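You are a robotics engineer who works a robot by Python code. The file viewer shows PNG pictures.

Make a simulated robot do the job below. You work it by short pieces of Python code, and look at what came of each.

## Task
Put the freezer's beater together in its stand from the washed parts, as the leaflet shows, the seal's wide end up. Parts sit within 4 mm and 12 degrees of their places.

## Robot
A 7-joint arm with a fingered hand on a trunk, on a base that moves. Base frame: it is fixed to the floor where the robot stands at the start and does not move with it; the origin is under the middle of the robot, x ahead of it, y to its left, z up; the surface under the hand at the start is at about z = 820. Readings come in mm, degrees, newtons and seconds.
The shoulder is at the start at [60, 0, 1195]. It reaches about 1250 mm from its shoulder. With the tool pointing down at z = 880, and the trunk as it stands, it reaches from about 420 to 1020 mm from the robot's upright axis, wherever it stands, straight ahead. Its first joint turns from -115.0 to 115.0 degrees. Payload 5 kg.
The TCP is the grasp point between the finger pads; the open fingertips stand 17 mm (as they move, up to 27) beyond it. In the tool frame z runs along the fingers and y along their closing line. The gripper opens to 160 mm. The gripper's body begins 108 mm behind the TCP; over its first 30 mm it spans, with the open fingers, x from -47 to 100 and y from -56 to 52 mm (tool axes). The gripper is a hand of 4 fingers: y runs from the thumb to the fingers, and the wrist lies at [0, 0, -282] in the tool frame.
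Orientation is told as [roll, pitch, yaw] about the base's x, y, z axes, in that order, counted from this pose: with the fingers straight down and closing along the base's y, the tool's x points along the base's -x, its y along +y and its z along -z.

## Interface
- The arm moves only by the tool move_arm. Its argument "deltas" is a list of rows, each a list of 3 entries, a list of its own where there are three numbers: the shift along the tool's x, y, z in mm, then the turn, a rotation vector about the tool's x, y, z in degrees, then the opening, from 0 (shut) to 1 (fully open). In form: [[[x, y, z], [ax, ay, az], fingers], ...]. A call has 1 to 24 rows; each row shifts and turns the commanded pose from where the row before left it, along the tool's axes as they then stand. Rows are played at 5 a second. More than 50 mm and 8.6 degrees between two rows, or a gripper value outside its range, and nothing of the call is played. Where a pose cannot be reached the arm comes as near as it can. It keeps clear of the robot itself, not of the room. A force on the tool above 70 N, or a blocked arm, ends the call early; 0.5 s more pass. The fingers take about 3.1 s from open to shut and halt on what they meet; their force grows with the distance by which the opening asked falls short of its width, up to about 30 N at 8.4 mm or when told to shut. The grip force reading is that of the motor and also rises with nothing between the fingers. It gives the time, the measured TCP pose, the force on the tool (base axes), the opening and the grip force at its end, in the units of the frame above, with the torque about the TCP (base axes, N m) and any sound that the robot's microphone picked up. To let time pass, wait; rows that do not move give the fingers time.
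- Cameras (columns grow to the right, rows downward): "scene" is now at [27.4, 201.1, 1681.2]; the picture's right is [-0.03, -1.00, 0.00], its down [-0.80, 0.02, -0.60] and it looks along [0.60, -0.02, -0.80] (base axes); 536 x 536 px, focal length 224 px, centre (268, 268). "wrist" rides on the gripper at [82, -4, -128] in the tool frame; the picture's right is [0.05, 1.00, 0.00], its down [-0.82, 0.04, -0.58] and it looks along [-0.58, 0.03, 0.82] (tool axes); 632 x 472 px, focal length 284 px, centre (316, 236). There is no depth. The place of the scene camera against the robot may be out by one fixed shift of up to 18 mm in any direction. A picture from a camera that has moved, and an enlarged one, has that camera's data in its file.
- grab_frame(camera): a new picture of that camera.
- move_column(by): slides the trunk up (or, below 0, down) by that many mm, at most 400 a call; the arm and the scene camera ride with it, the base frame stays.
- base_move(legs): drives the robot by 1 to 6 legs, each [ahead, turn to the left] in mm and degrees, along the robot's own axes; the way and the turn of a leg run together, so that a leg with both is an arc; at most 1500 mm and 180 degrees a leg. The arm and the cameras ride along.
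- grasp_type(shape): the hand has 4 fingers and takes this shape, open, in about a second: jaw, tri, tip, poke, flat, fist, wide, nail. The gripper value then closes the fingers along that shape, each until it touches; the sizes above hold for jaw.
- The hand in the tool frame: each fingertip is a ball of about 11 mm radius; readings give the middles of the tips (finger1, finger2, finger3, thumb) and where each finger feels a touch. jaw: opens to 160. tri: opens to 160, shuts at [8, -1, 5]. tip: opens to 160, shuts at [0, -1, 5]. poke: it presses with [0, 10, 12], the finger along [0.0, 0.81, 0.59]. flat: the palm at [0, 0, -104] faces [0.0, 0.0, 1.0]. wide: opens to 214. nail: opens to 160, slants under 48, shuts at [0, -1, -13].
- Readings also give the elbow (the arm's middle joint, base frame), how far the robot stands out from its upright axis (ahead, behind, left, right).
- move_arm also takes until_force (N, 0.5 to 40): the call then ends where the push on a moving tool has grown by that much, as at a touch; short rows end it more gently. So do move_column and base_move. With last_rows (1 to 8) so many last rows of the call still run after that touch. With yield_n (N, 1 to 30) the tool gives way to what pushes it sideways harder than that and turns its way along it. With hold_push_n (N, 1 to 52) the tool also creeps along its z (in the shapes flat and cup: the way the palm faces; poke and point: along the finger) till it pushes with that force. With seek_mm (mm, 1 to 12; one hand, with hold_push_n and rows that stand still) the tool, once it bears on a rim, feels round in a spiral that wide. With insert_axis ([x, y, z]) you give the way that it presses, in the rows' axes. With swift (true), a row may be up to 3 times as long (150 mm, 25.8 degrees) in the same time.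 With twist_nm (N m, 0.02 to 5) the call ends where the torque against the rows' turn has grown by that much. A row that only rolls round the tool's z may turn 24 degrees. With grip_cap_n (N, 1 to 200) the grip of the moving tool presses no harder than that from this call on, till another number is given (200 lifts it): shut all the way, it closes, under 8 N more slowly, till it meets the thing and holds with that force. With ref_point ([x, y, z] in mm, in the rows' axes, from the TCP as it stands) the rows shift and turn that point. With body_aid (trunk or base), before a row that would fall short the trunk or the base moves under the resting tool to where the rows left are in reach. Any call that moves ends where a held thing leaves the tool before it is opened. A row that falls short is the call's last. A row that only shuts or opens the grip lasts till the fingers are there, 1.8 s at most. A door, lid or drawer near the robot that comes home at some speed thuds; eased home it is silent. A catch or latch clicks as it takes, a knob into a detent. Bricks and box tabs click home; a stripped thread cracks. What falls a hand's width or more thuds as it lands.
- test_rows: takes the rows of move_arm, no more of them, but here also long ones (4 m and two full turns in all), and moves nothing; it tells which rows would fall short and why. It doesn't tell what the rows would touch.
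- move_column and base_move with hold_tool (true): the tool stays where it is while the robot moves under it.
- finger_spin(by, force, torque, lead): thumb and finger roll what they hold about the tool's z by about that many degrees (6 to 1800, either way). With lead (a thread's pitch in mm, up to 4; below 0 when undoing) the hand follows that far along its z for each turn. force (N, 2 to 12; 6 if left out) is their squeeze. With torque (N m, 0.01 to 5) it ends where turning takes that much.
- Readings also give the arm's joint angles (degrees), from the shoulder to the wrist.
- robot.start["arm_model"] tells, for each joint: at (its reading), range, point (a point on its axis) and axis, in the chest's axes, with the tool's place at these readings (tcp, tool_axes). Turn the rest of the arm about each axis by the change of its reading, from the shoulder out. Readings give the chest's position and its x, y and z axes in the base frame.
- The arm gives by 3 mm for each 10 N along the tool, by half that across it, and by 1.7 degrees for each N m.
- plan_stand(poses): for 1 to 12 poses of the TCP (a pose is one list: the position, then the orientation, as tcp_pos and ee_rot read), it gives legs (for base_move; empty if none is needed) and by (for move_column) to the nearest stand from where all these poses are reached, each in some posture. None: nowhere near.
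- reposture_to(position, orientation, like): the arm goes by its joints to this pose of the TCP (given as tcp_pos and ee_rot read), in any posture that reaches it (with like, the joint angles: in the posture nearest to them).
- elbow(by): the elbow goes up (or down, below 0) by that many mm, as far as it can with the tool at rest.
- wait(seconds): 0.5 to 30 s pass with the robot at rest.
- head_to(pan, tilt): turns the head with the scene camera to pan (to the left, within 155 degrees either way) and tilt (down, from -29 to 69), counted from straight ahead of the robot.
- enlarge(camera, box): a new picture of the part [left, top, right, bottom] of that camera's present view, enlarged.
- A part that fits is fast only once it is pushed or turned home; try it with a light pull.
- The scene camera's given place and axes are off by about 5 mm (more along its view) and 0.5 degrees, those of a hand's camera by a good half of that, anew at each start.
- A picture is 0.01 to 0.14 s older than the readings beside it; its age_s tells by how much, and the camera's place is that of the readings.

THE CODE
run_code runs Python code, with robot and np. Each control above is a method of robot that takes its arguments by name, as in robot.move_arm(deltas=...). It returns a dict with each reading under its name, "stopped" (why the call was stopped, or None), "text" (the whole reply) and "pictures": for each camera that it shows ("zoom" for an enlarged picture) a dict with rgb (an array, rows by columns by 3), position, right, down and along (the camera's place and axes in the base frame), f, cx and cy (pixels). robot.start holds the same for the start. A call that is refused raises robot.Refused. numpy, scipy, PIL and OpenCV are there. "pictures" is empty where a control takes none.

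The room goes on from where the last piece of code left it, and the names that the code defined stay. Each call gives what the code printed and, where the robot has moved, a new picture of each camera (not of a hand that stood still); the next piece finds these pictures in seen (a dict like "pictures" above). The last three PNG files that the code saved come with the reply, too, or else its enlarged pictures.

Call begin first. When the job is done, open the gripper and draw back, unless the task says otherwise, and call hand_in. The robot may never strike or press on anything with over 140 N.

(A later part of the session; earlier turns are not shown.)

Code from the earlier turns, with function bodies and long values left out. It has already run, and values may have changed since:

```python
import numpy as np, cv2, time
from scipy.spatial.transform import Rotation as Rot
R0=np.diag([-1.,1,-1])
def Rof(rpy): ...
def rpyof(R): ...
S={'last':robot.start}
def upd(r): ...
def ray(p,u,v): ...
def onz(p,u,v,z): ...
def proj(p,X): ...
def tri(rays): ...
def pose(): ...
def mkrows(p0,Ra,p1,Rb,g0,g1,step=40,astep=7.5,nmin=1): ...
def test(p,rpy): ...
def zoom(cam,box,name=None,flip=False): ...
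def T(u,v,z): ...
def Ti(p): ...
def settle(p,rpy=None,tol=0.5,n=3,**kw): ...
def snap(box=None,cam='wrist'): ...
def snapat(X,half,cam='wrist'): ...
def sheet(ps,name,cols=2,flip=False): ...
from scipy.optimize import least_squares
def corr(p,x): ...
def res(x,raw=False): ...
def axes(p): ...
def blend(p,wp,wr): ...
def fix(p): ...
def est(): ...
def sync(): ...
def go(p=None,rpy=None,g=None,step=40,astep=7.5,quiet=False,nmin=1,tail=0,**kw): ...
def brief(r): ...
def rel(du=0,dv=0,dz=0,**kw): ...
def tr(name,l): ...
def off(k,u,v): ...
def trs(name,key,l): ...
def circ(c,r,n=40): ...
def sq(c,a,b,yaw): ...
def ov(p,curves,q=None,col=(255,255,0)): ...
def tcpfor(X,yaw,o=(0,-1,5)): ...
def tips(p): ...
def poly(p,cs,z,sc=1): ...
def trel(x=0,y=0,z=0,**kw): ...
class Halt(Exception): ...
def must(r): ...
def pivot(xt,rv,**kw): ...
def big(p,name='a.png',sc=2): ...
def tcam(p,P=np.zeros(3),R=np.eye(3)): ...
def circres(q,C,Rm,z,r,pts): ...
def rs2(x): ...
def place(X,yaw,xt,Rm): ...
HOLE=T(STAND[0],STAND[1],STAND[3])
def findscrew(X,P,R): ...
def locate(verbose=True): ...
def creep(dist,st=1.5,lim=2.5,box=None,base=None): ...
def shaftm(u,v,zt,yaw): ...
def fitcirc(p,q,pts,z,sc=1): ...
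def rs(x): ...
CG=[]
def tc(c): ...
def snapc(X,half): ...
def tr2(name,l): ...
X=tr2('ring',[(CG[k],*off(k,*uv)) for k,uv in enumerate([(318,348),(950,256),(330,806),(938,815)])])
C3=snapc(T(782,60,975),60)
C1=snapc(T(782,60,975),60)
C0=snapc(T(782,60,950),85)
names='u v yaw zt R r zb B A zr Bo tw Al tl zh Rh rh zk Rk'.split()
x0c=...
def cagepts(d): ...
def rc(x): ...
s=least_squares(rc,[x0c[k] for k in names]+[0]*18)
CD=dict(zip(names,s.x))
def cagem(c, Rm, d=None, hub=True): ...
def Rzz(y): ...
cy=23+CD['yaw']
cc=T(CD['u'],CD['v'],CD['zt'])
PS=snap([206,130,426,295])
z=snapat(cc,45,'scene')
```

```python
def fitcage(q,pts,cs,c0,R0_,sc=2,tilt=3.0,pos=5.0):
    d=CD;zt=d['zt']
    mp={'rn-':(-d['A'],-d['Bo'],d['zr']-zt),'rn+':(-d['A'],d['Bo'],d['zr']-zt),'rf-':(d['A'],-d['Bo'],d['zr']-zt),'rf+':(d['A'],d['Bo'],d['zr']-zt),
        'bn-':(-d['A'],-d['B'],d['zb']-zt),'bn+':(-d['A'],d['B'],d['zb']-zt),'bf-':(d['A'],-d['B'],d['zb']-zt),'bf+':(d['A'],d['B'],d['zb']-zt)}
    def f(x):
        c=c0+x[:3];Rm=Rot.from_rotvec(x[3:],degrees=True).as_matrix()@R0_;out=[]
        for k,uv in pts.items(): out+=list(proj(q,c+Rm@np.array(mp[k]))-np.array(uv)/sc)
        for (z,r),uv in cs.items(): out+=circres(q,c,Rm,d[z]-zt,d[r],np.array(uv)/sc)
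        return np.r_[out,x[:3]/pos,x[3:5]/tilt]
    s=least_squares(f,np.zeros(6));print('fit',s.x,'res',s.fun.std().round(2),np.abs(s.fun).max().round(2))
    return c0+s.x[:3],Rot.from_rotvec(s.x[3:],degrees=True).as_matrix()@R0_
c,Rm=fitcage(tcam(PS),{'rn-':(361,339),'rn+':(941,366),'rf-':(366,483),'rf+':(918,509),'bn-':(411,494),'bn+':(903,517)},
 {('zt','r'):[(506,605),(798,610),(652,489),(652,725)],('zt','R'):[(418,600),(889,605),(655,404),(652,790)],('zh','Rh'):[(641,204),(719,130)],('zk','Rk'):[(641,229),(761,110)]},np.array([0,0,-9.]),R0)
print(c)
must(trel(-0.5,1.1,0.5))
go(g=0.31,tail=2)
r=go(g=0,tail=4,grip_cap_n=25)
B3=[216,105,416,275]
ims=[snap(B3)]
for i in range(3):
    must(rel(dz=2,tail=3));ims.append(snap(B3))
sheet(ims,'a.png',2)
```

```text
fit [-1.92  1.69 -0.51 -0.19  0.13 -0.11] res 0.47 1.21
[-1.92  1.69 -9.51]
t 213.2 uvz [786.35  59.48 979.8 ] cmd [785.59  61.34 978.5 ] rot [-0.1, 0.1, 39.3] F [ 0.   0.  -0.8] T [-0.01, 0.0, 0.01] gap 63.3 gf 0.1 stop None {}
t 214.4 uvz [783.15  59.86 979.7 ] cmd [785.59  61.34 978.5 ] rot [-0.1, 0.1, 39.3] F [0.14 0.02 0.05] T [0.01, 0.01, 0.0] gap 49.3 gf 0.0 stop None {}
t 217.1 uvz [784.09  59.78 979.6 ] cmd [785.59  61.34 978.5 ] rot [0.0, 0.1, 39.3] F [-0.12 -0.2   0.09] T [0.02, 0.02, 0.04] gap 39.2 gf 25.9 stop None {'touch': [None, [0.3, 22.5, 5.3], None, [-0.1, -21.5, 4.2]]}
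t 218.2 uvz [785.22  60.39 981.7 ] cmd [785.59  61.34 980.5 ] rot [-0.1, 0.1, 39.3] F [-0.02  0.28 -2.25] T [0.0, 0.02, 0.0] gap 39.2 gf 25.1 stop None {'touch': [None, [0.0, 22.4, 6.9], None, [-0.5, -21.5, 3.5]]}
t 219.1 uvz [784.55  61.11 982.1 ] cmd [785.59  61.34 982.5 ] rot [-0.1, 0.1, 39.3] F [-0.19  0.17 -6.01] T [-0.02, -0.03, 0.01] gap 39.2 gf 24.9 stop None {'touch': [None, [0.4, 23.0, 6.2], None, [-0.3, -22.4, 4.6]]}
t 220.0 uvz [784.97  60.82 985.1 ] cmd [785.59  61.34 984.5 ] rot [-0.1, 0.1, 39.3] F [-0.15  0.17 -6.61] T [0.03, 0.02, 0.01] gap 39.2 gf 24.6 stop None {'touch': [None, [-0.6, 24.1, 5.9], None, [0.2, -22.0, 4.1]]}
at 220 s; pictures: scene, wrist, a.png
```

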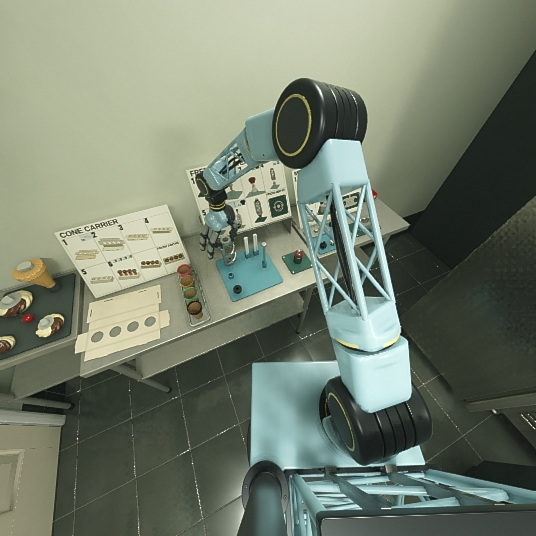

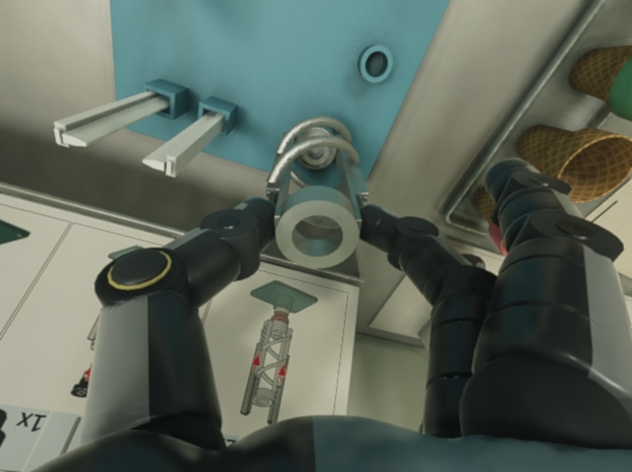

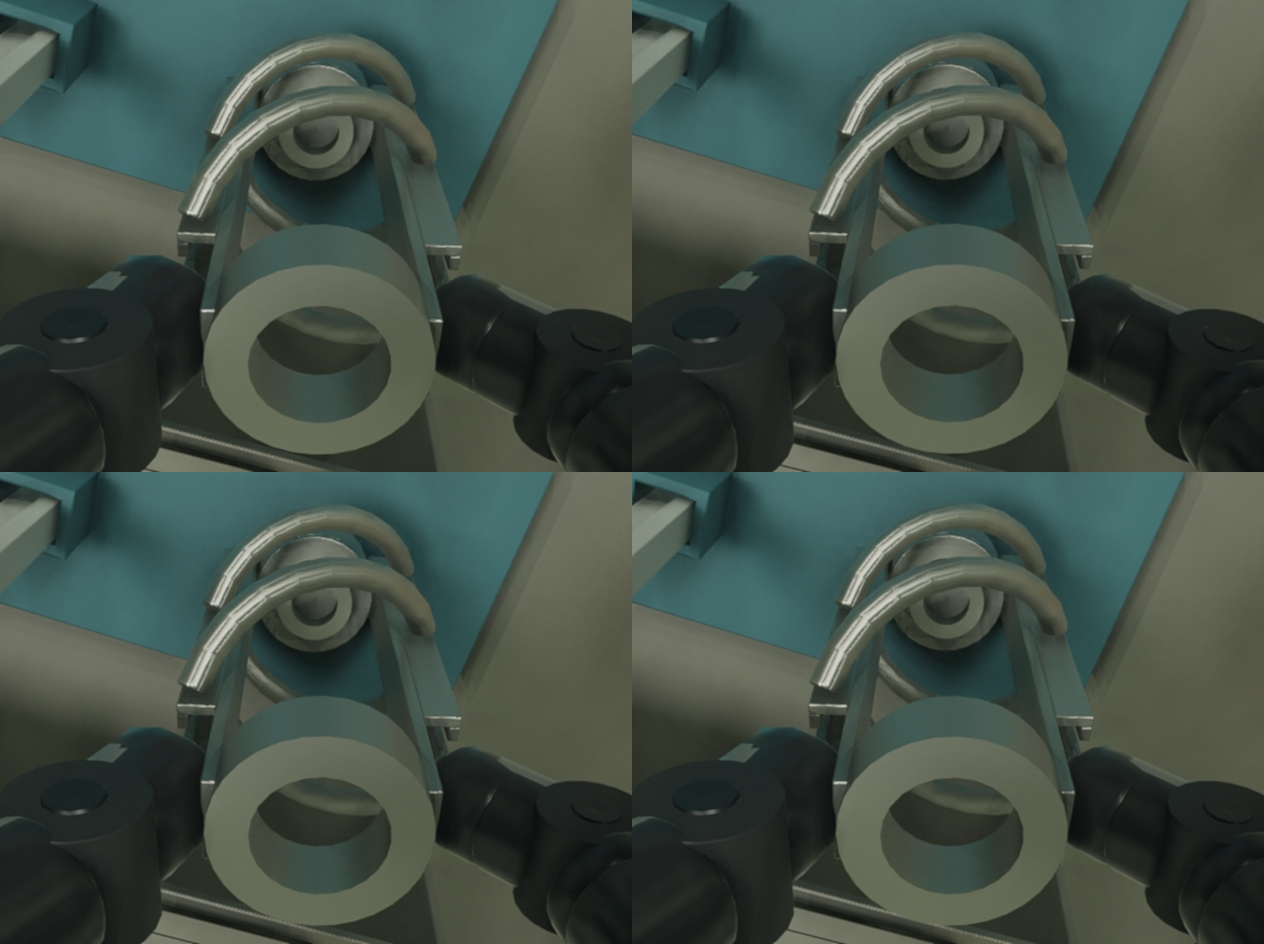

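```python
ims=[]
for i in range(3):
    must(rel(dz=10,step=2.5,tail=3));ims.append(snap(B3))
must(rel(dz=30,step=5,tail=3));ims.append(snap(B3))
sheet(ims,'a.png',2)
z=snapat(S['cp']-[0,0,80],35,'scene');big(z,'b.png',2)
```

```text
t 221.5 uvz [785.78  59.93 995.7 ] cmd [785.59  61.34 994.5 ] rot [-0.1, 0.1, 39.3] F [-0.16  0.14 -6.04] T [-0.02, -0.03, 0.01] gap 39.2 gf 24.9 stop None {'touch': [None, [-0.3, 23.2, 6.6], None, [0.0, -22.1, 4.5]]}
t 223.0 uvz [ 785.09   59.58 1005.4 ] cmd [ 785.59   61.34 1004.5 ] rot [-0.1, 0.1, 39.3] F [-0.01  0.08 -6.46] T [0.0, -0.01, 0.01] gap 39.2 gf 24.6 stop None {'touch': [None, [0.5, 22.7, 6.3], None, [-0.6, -22.8, 3.8]]}
t 224.5 uvz [ 784.4    61.28 1015.2 ] cmd [ 785.59   61.34 1014.5 ] rot [-0.1, 0.1, 39.3] F [ 0.13  0.23 -6.61] T [-0.03, -0.04, -0.04] gap 39.2 gf 25.2 stop None {'touch': [None, [0.6, 22.6, 6.1], None, [0.0, -21.8, 4.1]]}
t 226.4 uvz [ 786.01   59.95 1044.8 ] cmd [ 785.59   61.34 1044.5 ] rot [-0.1, 0.1, 39.3] F [-0.37 -0.33 -6.63] T [0.02, -0.03, 0.01] gap 39.1 gf 24.7 stop None {'touch': [None, [-0.6, 23.7, 7.1], None, [-0.4, -21.3, 3.5]]}
at 226 s; pictures: scene, wrist, a.png, b.png
```

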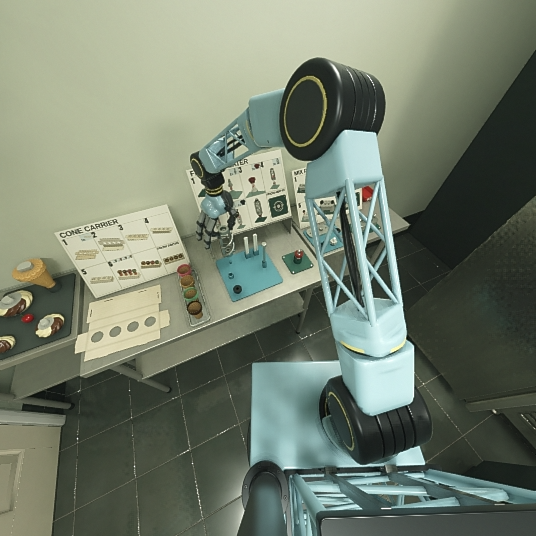

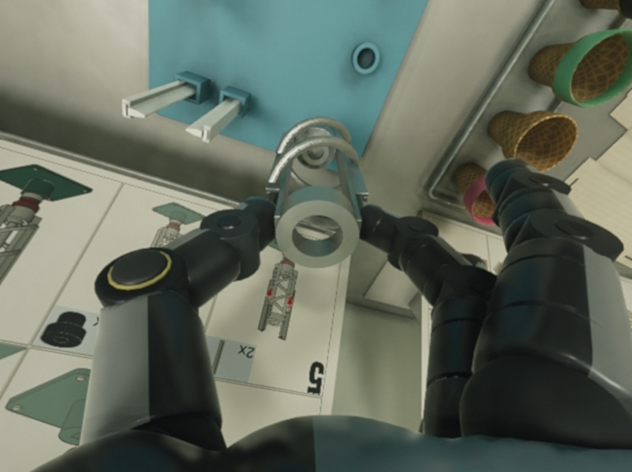

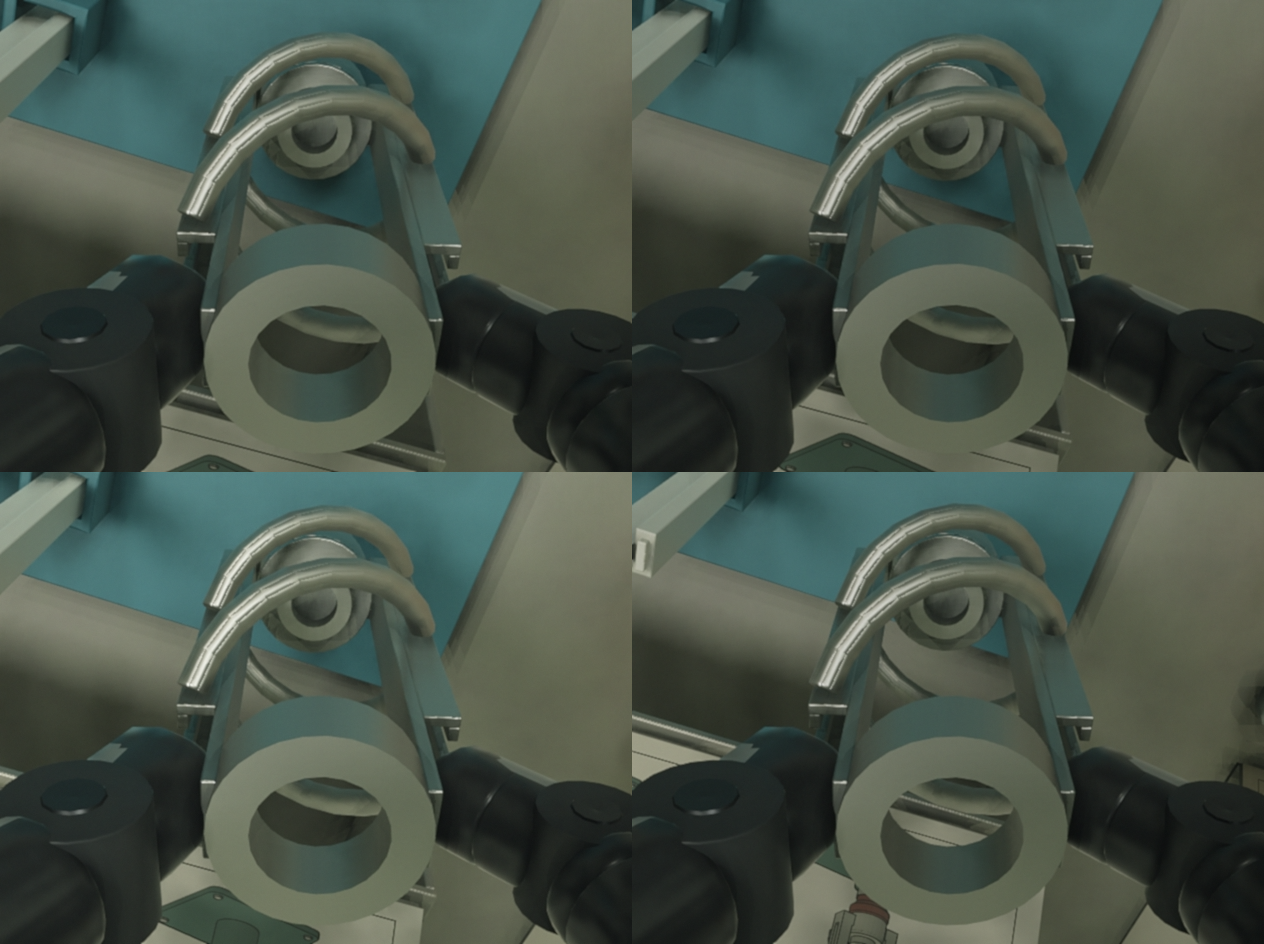

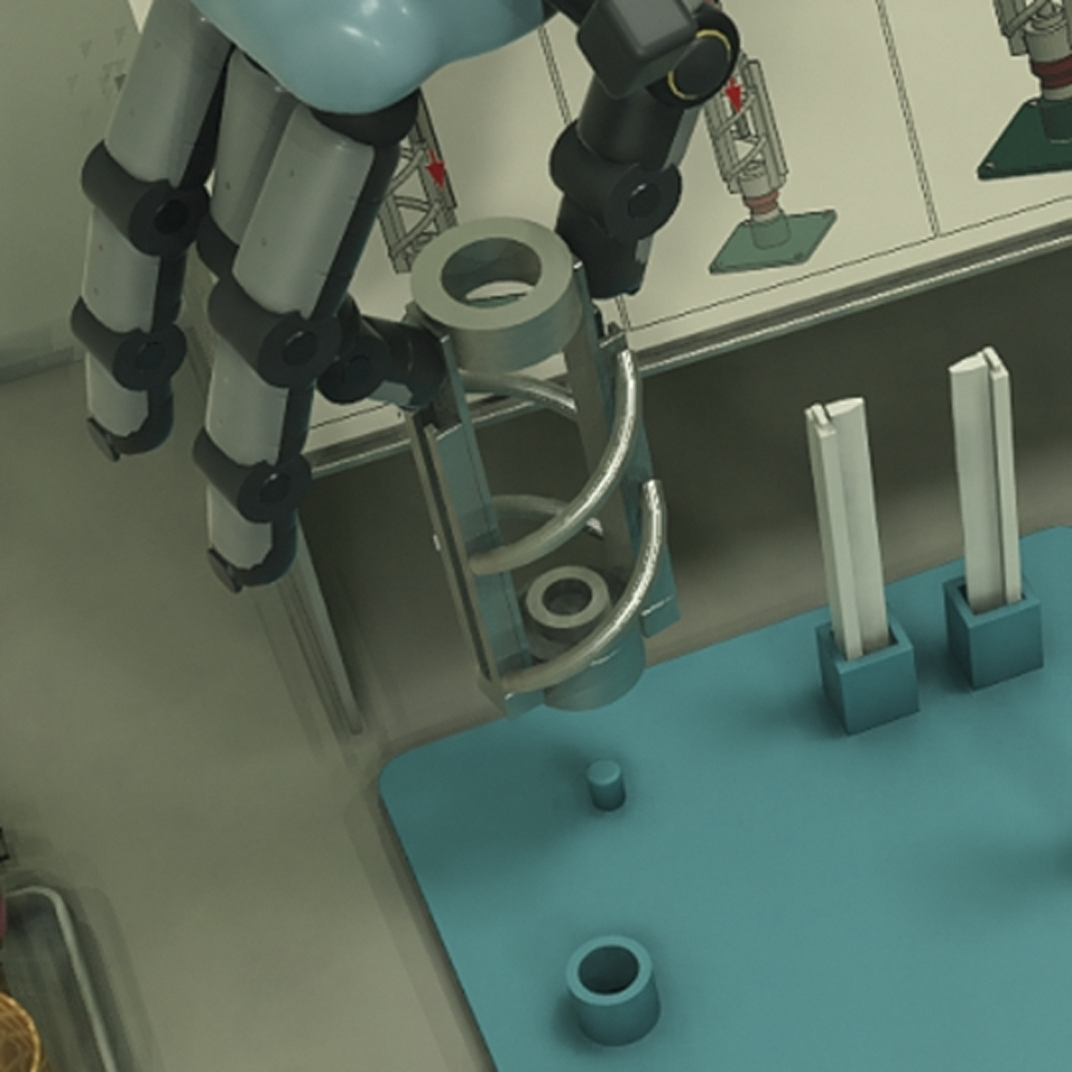

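```python
def smooth(p,rpy=None,vmax=14,amax=2.5,**kw):
    # eased straight move, vmax mm per row
    p0,Ra=S['cp'],S['cR'];p1=np.array(p,float)
    Rb=Ra if rpy is None else (Rof(rpy) if np.ndim(rpy)==1 else rpy)
    rv=Rot.from_matrix(Ra.T@Rb).as_rotvec(degrees=True)
    n=int(min(24,max(3,np.ceil(1.5*np.linalg.norm(p1-p0)/vmax),np.ceil(1.5*np.linalg.norm(rv)/amax))))
    t=np.linspace(0,1,n+1);w=np.diff(3*t**2-2*t**3);rows=[];R=Ra.copy()
    for a in w:
        rows.append([list(map(float,R.T@((p1-p0)*a))),list(map(float,rv*a)),float(S['g'])]);R=R@Rot.from_rotvec(rv*a,degrees=True).as_matrix()
    r=upd(robot.move_arm(deltas=rows,**kw))
    if r['stopped']: S['cp'],S['cR']=est()
    else: S['cp'],S['cR']=p1,Rb
    brief(r);return must(r)
smooth(T(660,45,1055),[0,0,23.07])
smooth(T(615,-80,1075))
smooth(T(640,-242,1095))
smooth(T(662.7,-242,1090))
upd(robot.wait(seconds=1.5))
P,R=locate()
PS=snap(B3);big(PS)
z=snapat(HOLE+[0,0,90],30,'scene');big(z,'b.png',2)
```

```text
t 229.5 uvz [ 660.84   43.77 1056.5 ] cmd [ 660.   45. 1055.] rot [0.1, -0.1, 22.9] F [ 0.3  0.2 -6.4] T [0.0, 0.02, -0.02] gap 39.1 gf 24.9 stop None {'touch': [None, [-0.4, 23.4, 5.7], None, [-0.1, -21.7, 4.5]]}
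t 233.0 uvz [ 614.59  -81.3  1075.5 ] cmd [ 615.  -80. 1075.] rot [0.1, -0.2, 23.1] F [ 1.34 -0.68 -5.5 ] T [-0.01, 0.0, -0.01] gap 39.1 gf 25.1 stop None {'touch': [None, [-0.1, 23.1, 5.8], None, [-0.4, -21.9, 3.4]]}
t 237.3 uvz [ 640.29 -244.19 1095.6 ] cmd [ 640. -242. 1095.] rot [0.1, -0.2, 23.1] F [-0.52 -0.21 -7.3 ] T [-0.03, 0.01, 0.0] gap 39.1 gf 24.7 stop None {'touch': [None, [0.2, 23.2, 5.4], None, [0.5, -22.1, 4.0]]}
t 238.3 uvz [ 662.18 -242.51 1090.3 ] cmd [ 662.7 -242.  1090. ] rot [0.0, -0.2, 23.1] F [-0.31 -0.74 -6.1 ] T [-0.01, 0.0, 0.02] gap 39.1 gf 25.2 stop None {'touch': [None, [-0.2, 22.9, 5.8], None, [-0.4, -21.8, 4.8]]}
locate n 2 d uvz [-0.25 -0.11  0.22] rot [-0.01  0.02  0.02] res [-0.16  0.05  0.15 -0.07]
at 240 s; pictures: scene, wrist, a.png, b.png
```

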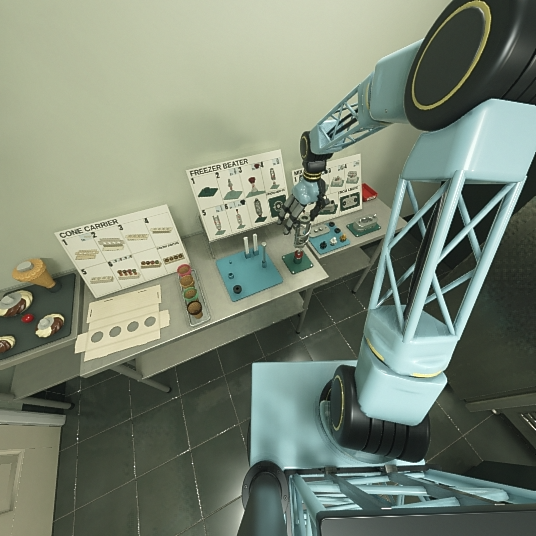

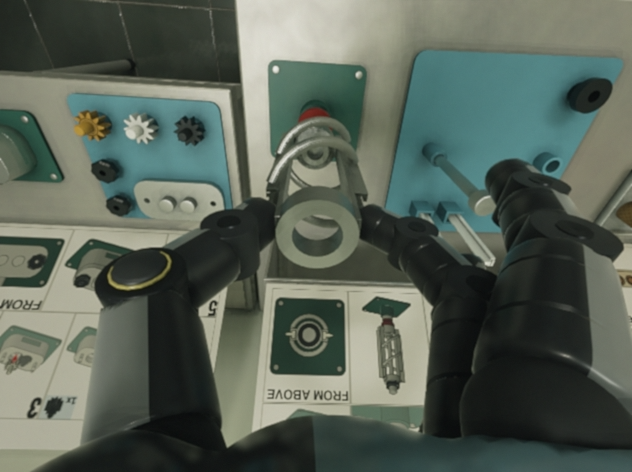

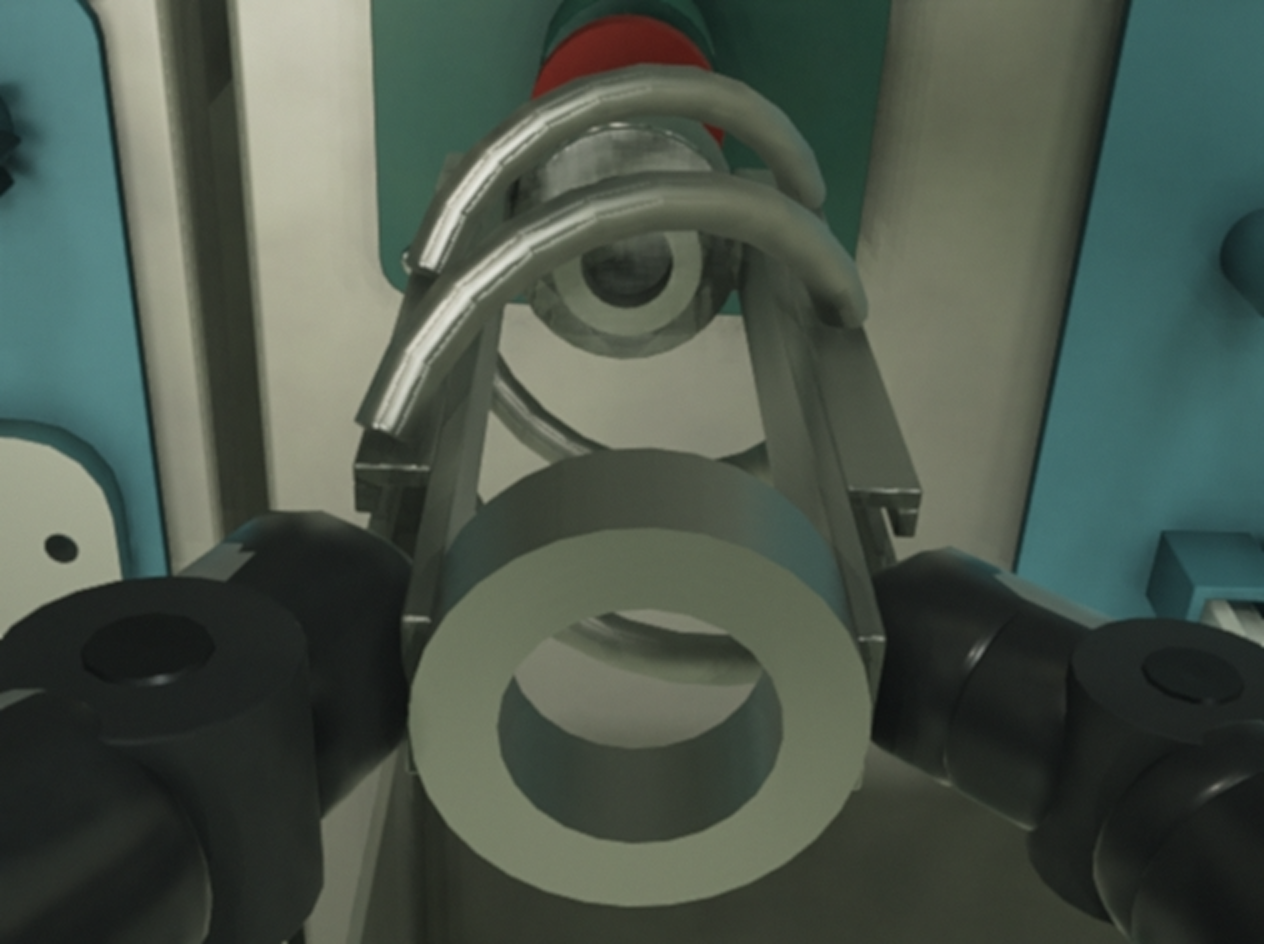

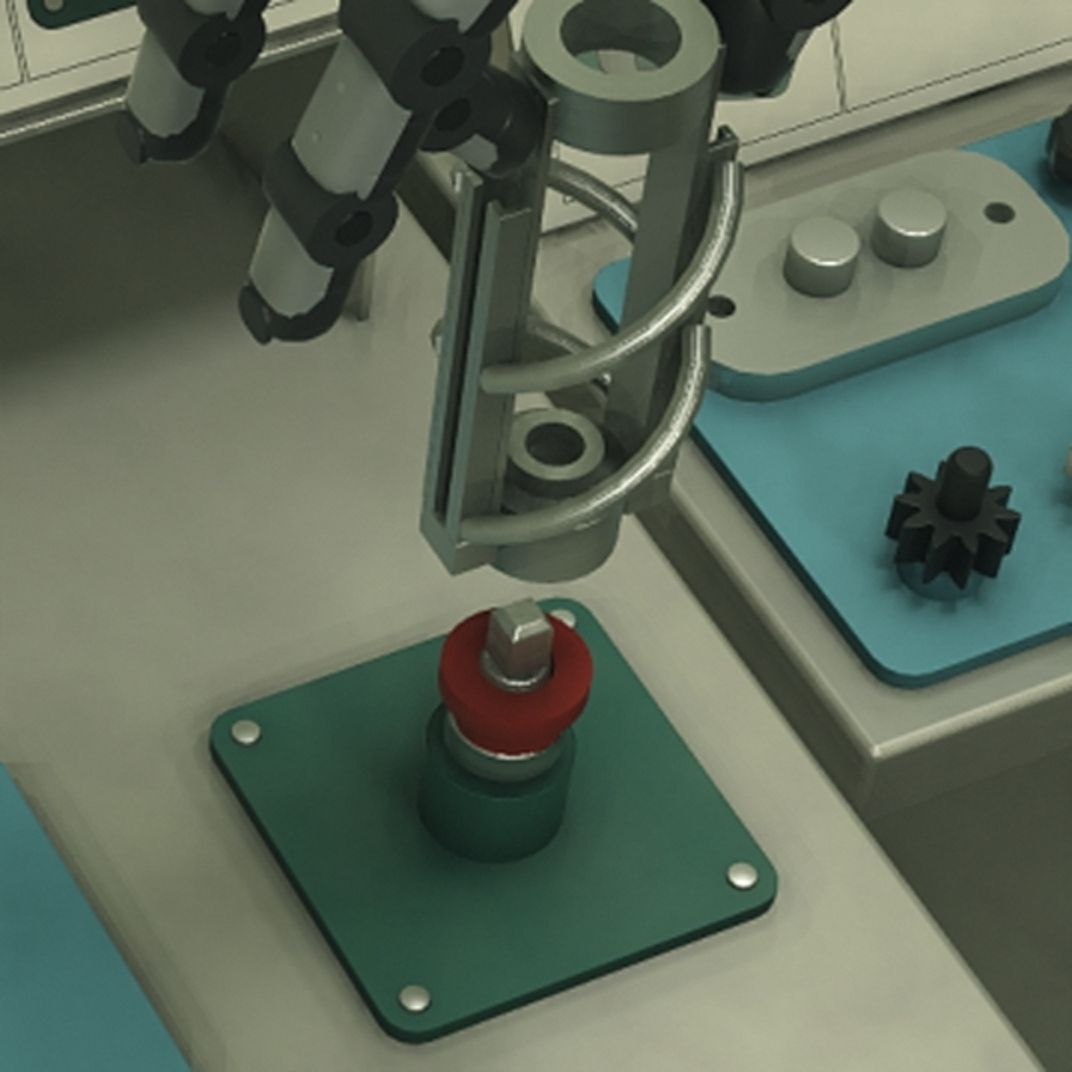

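```python
c,Rm=fitcage(tcam(PS),{'rn-':(356,464),'rn+':(921,490),'bn-':(402,617),'bn+':(886,637),'bf-':(409,771),'bf+':(860,789)},
 {('zt','r'):[(498,722),(783,725),(640,609),(638,843)],('zt','R'):[(409,715),(872,720),(642,528),(638,907)],('zh','Rh'):[(626,335),(703,262),(551,265)],('zh','rh'):[(626,307),(672,262),(581,262)],('zk','Rk'):[(626,357),(626,122)]},np.array([0,0,-9.]),R0)
CB=c-Rm[:,2]*161;print(c,CB,'world',Ti(P+R@CB))
Rt=Rzz(23.07)@Rm.T
print(rpyof(Rt))
tgt=T(664.2,-242.4,907+8)-Rt@CB-(P-S['cp'])
smooth(tgt,Rt,vmax=5);upd(robot.wait(seconds=1))
P,R=locate();print(Ti(P+R@CB))
PS=snap([256,95,376,185]);big(ov(PS,[circ(T(664.2,-242.4,886.7),20)]+shaftm(664.2,-242.4,907,23)[:2],tcam(PS,P,R)))
z=snapat(HOLE+[0,0,60],22,'scene');big(z,'b.png',1.5)
```

```text
fit [-0.96  0.58 -1.72  0.41  0.22  0.01] res 0.61 2.18
[ -0.96   0.58 -10.72] [ -0.35  -0.58 150.28] world [ 662.75 -242.72  939.94]
[ 0.41 -0.22 23.08]
t 241.8 uvz [ 663.28 -242.22 1066.3 ] cmd [ 663.53 -242.79 1065.05] rot [0.5, -0.2, 23.0] F [-0.14 -0.59 -6.3 ] T [-0.04, -0.02, 0.0] gap 39.1 gf 24.8 stop None {'touch': [None, [0.1, 23.3, 5.8], None, [0.4, -22.1, 4.5]]}
locate n 2 d uvz [-0.25  0.5   0.72] rot [ 0.04  0.03 -0.01] res [-0.34 -0.04  0.42  0.07]
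[ 664.13 -241.69  915.5 ]
at 243 s; pictures: scene, wrist, a.png, b.png
```

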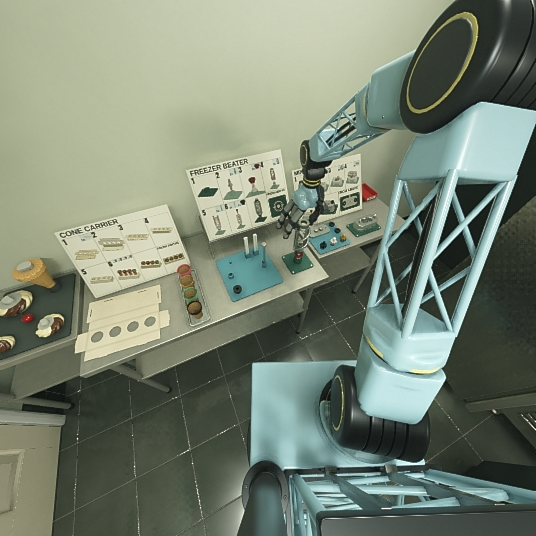

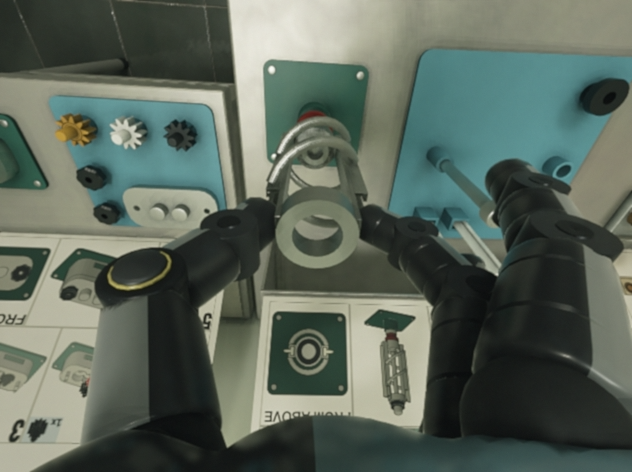

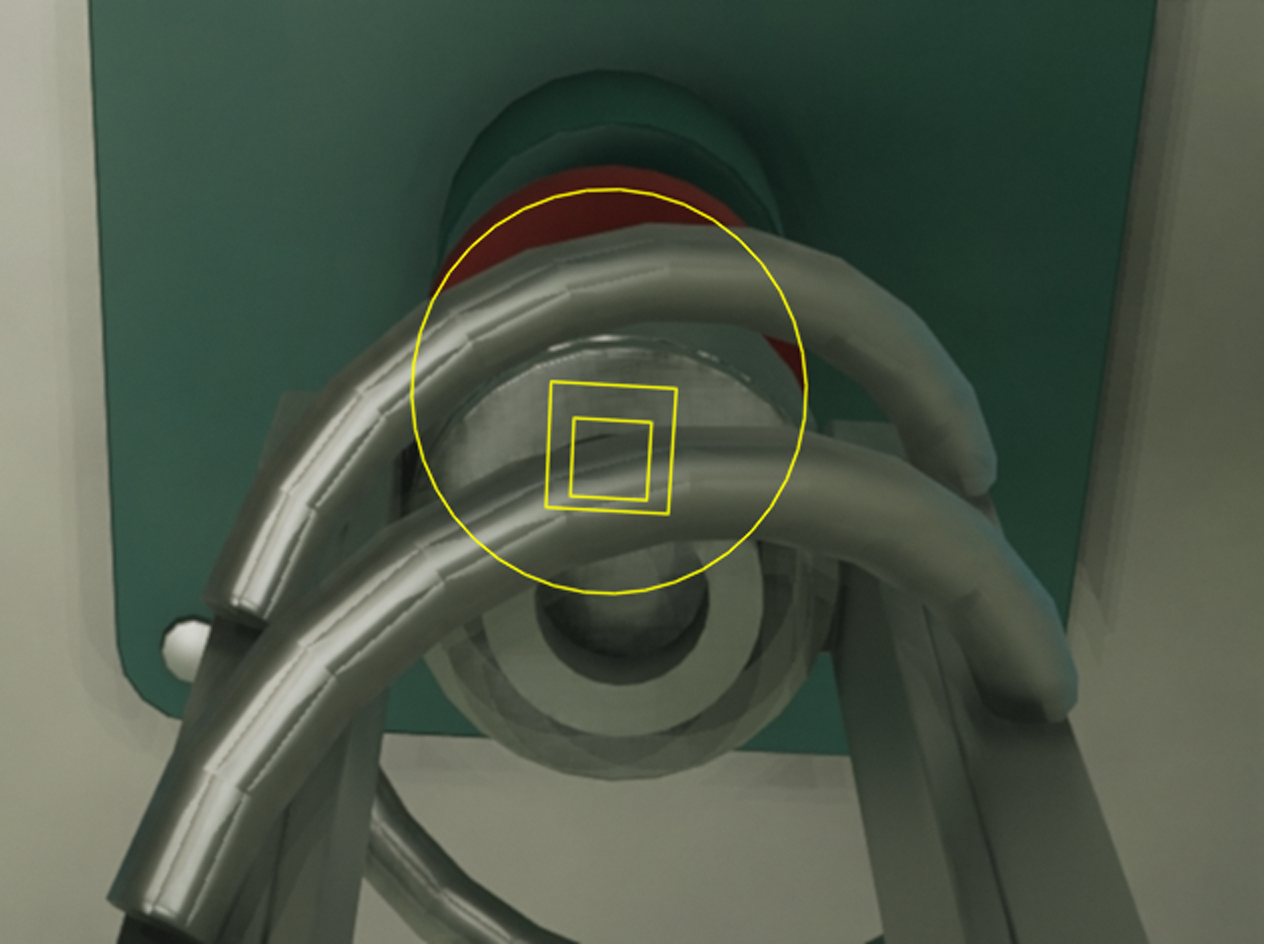

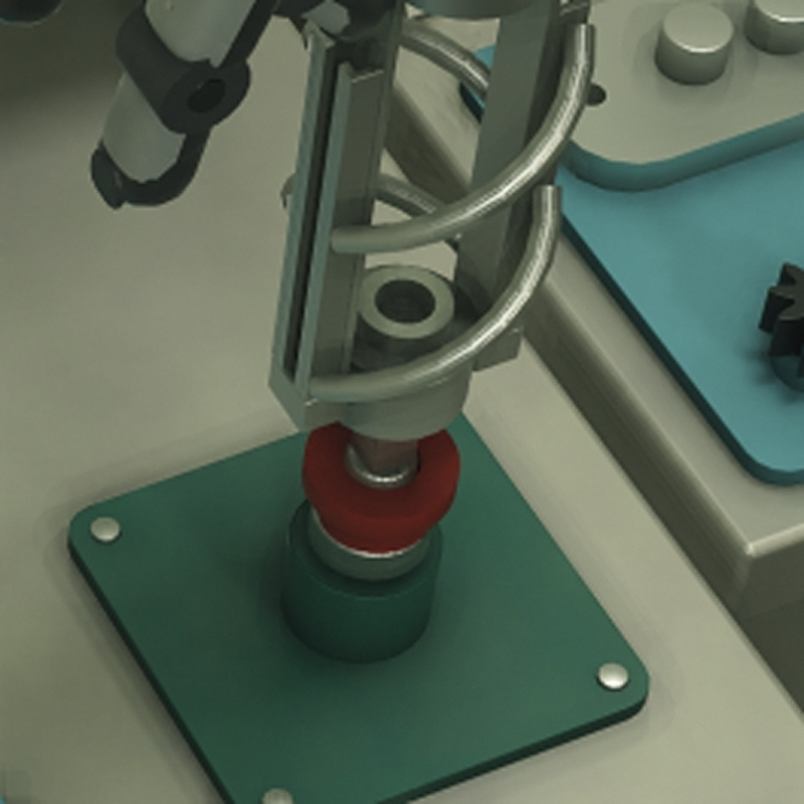

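```python
must(rel(0,-0.5,-3,tail=2))
ims=creep(32,1.5,lim=3,box=[256,95,376,185])
z=snapat(HOLE+[0,0,60],22,'scene')
sheet([ims[0],ims[-1],z],'a.png',3)
```

```text
t 243.5 uvz [ 662.33 -242.68 1061.9 ] cmd [ 663.53 -243.29 1062.05] rot [0.5, -0.3, 23.0] F [ 0.31 -0.31 -7.03] T [-0.02, -0.01, -0.01] gap 39.1 gf 24.8 stop None {'touch': [None, [0.0, 23.7, 6.6], None, [-0.8, -22.1, 3.9]]}
z 1060.6 F [-0.12 -0.11 -6.69] T [0.02 0.01 0.  ] gap 39.1 []
z 1059.1 F [-0.02 -0.17 -6.48] T [-0.04 -0.01  0.02] gap 39.1 []
z 1057.6 F [-0.28 -0.36 -6.66] T [-0.02  0.02  0.  ] gap 39.1 []
z 1056.1 F [ 0.11  0.06 -6.7 ] T [0.04 0.04 0.  ] gap 39.1 []
z 1054.6 F [ 0.07 -0.11 -6.62] T [-0.01  0.    0.01] gap 39.1 []
z 1053.1 F [ 0.21 -0.08 -6.64] T [ 0.    0.03 -0.02] gap 39.1 []
z 1051.6 F [ 0.14  0.22 -6.38] T [-0.01  0.01  0.01] gap 39.1 []
z 1050.1 F [ 0.01 -0.13 -6.26] T [-0.01  0.01  0.02] gap 39.1 []
z 1048.6 F [ 0.22  0.14 -6.92] T [ 0.03 -0.01  0.  ] gap 39.1 []
z 1047.1 F [ 0.19  0.14 -6.71] T [0.02 0.   0.05] gap 39.1 []
z 1045.6 F [ 0.08 -0.3  -6.94] T [ 0.01 -0.    0.01] gap 39.1 []
z 1044.1 F [-0.19  0.02 -6.57] T [-0.02 -0.   -0.04] gap 39.1 []
z 1042.6 F [-0.47  0.43 -6.41] T [-0.02  0.01  0.05] gap 39.1 []
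z 1041.1 F [-0.45 -0.03 -6.59] T [ 0.01 -0.03  0.03] gap 39.1 []
z 1039.6 F [ 0.12  0.08 -6.97] T [0.   0.01 0.  ] gap 39.1 []
z 1038.1 F [ 0.2   0.13 -5.78] T [ 0.02  0.01 -0.01] gap 39.1 []
z 1036.6 F [-0.1  -0.46 -2.86] T [ 0.01  0.03 -0.02] gap 39.1 []
touch
at 260 s; pictures: scene, wrist, a.png
```

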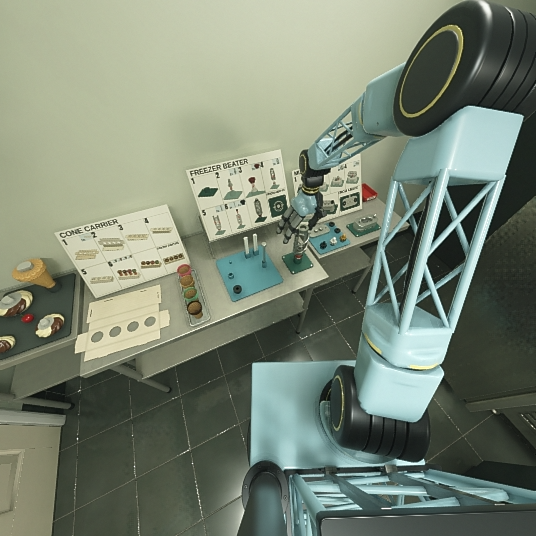

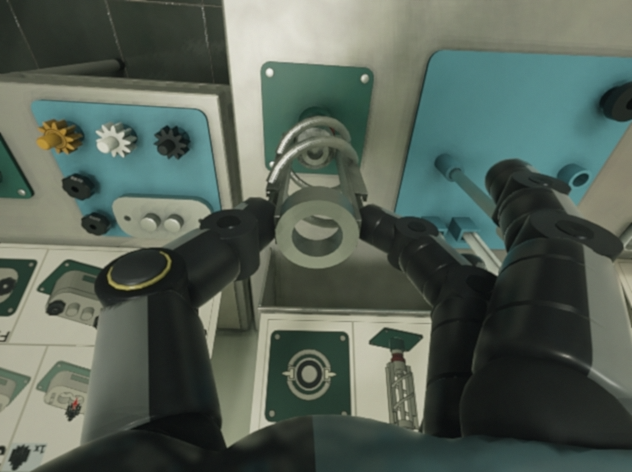

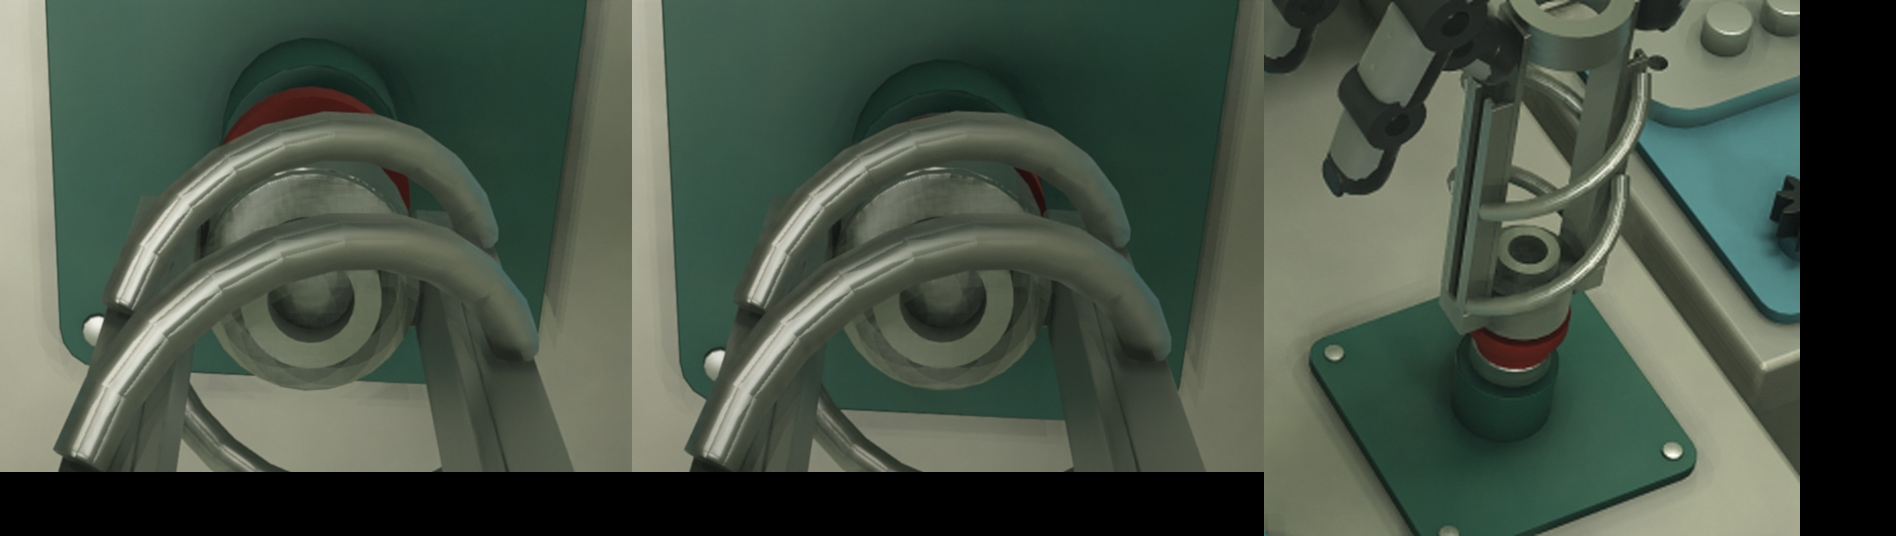

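```python
creep(4,1,lim=6.5)
must(rel(dz=1.5,tail=2))
must(go(g=0.38,tail=4))
must(rel(dz=35,step=7,tail=2))
must(go(T(650,-242,1090),[0,0,23.07],step=10,tail=4))
P,R=locate()
PS=snap([216,95,416,245]);PS['cp'],PS['cR']=P,R
big(PS)
z=snapat(HOLE+[0,0,100],35,'scene');big(z,'b.png',1.5)
```

```text
z 1035.6 F [-0.08  0.37 -0.18] T [-0.01  0.04 -0.03] gap 39.3 []
z 1034.6 F [-0.02  0.17  2.65] T [ 0.    0.01 -0.01] gap 39.3 []
z 1033.6 F [ 0.24 -0.04  4.77] T [-0.03  0.   -0.02] gap 39.4 []
touch
t 263.4 uvz [ 662.83 -243.55 1038.5 ] cmd [ 663.53 -243.29 1035.05] rot [0.5, -0.3, 23.0] F [ 0.19 -0.11  1.07] T [0.0, 0.02, 0.01] gap 39.3 gf 24.3 stop None {'touch': [None, [0.0, 23.3, 5.7], None, [0.4, -22.7, 4.2]]}
t 266.4 uvz [ 663.14 -243.57 1038.7 ] cmd [ 663.53 -243.29 1035.05] rot [0.5, -0.3, 23.0] F [ 0.15  0.01 -0.51] T [-0.02, 0.01, 0.0] gap 60.8 gf 0.0 stop None {}
t 268.0 uvz [ 664.21 -244.14 1071.8 ] cmd [ 663.53 -243.29 1070.05] rot [0.5, -0.3, 23.1] F [-0.16  0.14  0.11] T [0.03, 0.01, 0.0] gap 60.8 gf 0.1 stop None {}
t 269.4 uvz [ 649.31 -243.67 1092.  ] cmd [ 650. -242. 1090.] rot [-0.1, -0.2, 23.0] F [-0.11  0.15 -0.21] T [0.02, 0.04, 0.01] gap 60.8 gf 0.0 stop None {}
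locate n 2 d uvz [-0.04 -0.03  0.61] rot [-0.    0.01  0.01] res [-0.38  0.07  0.38 -0.03]
at 269 s; pictures: scene, wrist, a.png, b.png
```

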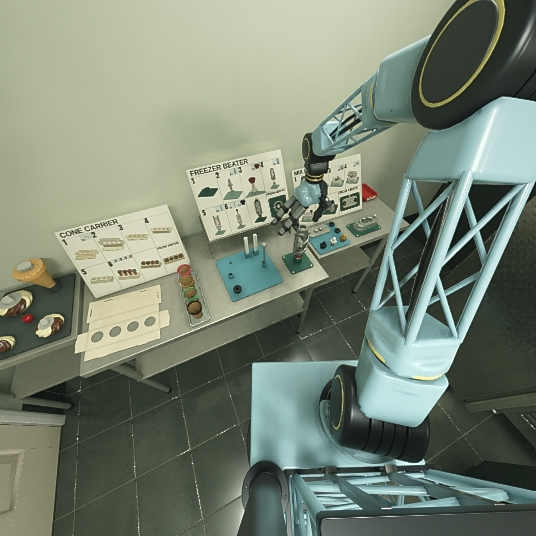

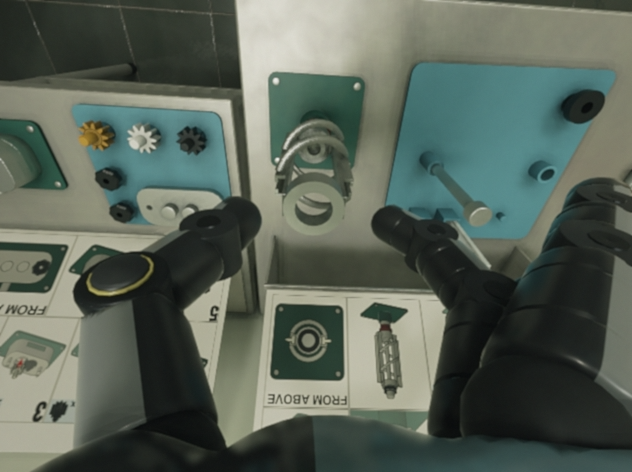

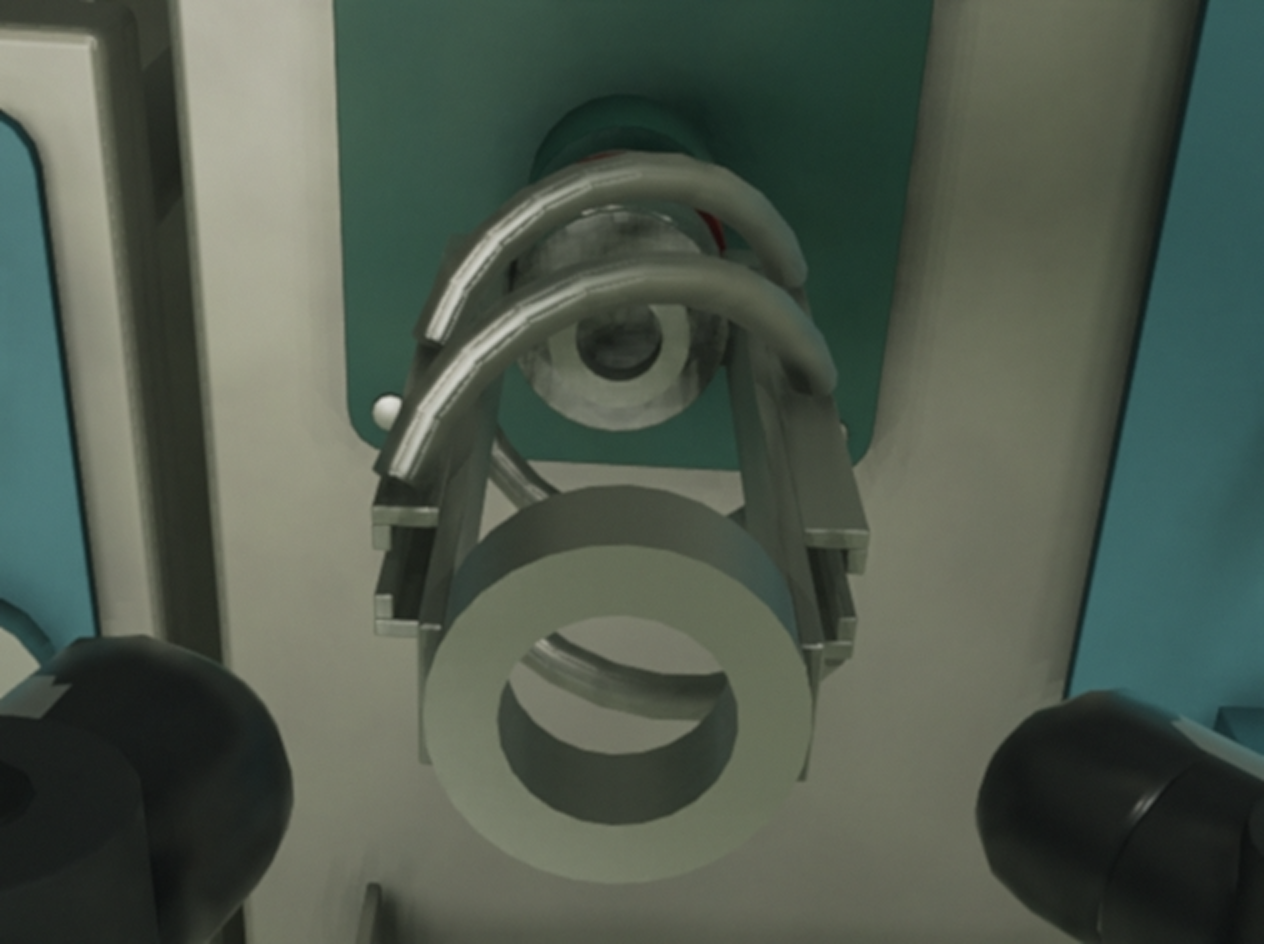

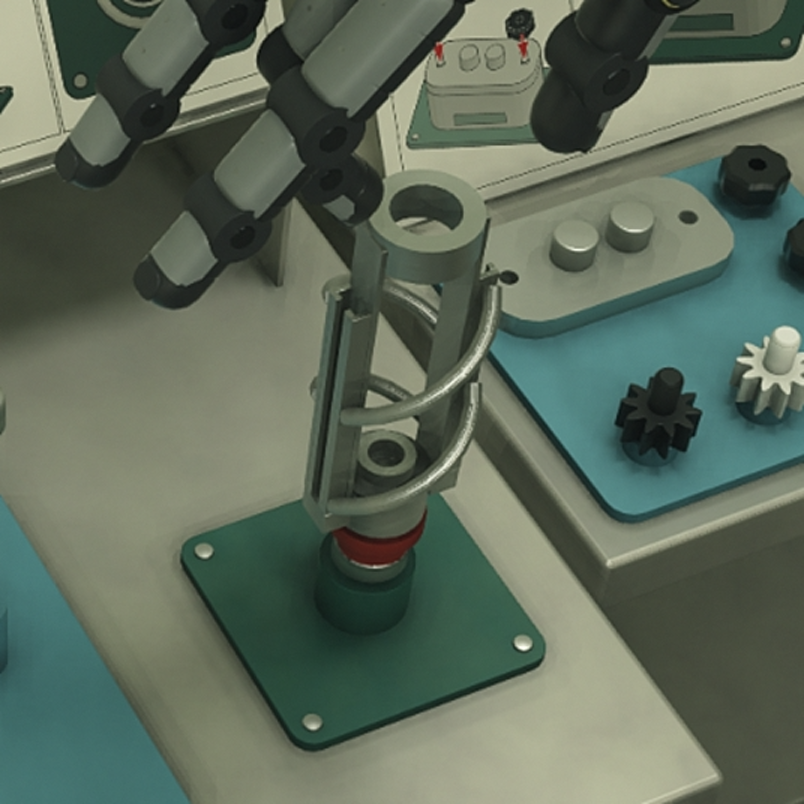

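```python
CAGE=fitcage(tc(PS),{'rn-':(372,506),'rn+':(868,532),'rf-':(375,633),'rf+':(851,657),'bn-':(420,625),'bn+':(824,645),'bf-':(421,763),'bf+':(806,780)},
 {('zt','r'):[(498,718),(738,718),(620,616),(618,825)],('zt','R'):[(424,710),(812,715),(620,545),(617,882)],('zh','Rh'):[(619,408),(690,340),(549,340)],('zh','rh'):[(619,381),(662,340),(576,340)],('zk','Rk'):[(618,431),(620,207)]},T(664.2,-242,1049.5),Rzz(23.07))
print(Ti(CAGE[0]),Ti(CAGE[1][:,2])*100,Ti(CAGE[0]-CAGE[1][:,2]*161))
must(go(T(650,-242,1110)));must(go(T(720,-100,1110),g=0.4))
BV=[]
for p,rpy in [(T(770,-50,1015),[0,0,23]),(T(835,-50,1045),[0,14,23]),(T(785,-25,1020),[0,0,-45]),(T(785,-70,1020),[0,0,85])]:
    must(go(p,rpy,tail=4));BV.append(snapc(T(791,-52,960),65))
sheet(BV,'a.png')
```

```text
fit [ 1.48 -0.14 -1.13 -0.11  0.32 -0.07] res 0.42 1.88
[ 665.51 -242.7  1048.37] [  0.59  -0.04 100.  ] [ 664.56 -242.64  887.38]
t 270.1 uvz [ 648.77 -240.84 1111.9 ] cmd [ 650. -242. 1110.] rot [0.1, -0.2, 23.0] F [ 0.69 -0.94 -0.1 ] T [-0.01, 0.02, -0.03] gap 60.8 gf 0.0 stop None {}
t 271.6 uvz [ 716.68  -99.54 1110.2 ] cmd [ 720. -100. 1110.] rot [0.0, -0.2, 23.0] F [ 0.5  -0.86  0.  ] T [-0.04, 0.02, 0.02] gap 64.0 gf 0.0 stop None {}
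t 273.2 uvz [ 767.23  -48.54 1016.8 ] cmd [ 770.  -50. 1015.] rot [0.0, -0.1, 23.2] F [ 0.47  0.23 -0.19] T [-0.02, -0.01, -0.01] gap 64.0 gf 0.0 stop None {}
t 274.7 uvz [ 832.82  -50.63 1047.4 ] cmd [ 835.  -50. 1045.] rot [-0.2, 13.9, 23.1] F [0.1  0.14 0.67] T [0.01, 0.0, 0.0] gap 64.0 gf 0.2 stop None {}
t 277.7 uvz [ 783.02  -25.15 1022.  ] cmd [ 785.  -25. 1020.] rot [0.7, -0.1, -44.8] F [-2.49  0.98  1.35] T [0.14, -0.26, 0.19] gap 64.0 gf 0.2 stop None {'touch': [None, None, [-37.9, 137.2, -11.9], None]}
t 282.2 uvz [ 784.03  -69.36 1022.8 ] cmd [ 785.  -70. 1020.] rot [-0.1, 0.1, 85.2] F [-0.13 -0.07  0.11] T [-0.01, -0.02, 0.01] gap 64.0 gf 0.0 stop None {}
at 282 s; pictures: scene, wrist, a.png
```

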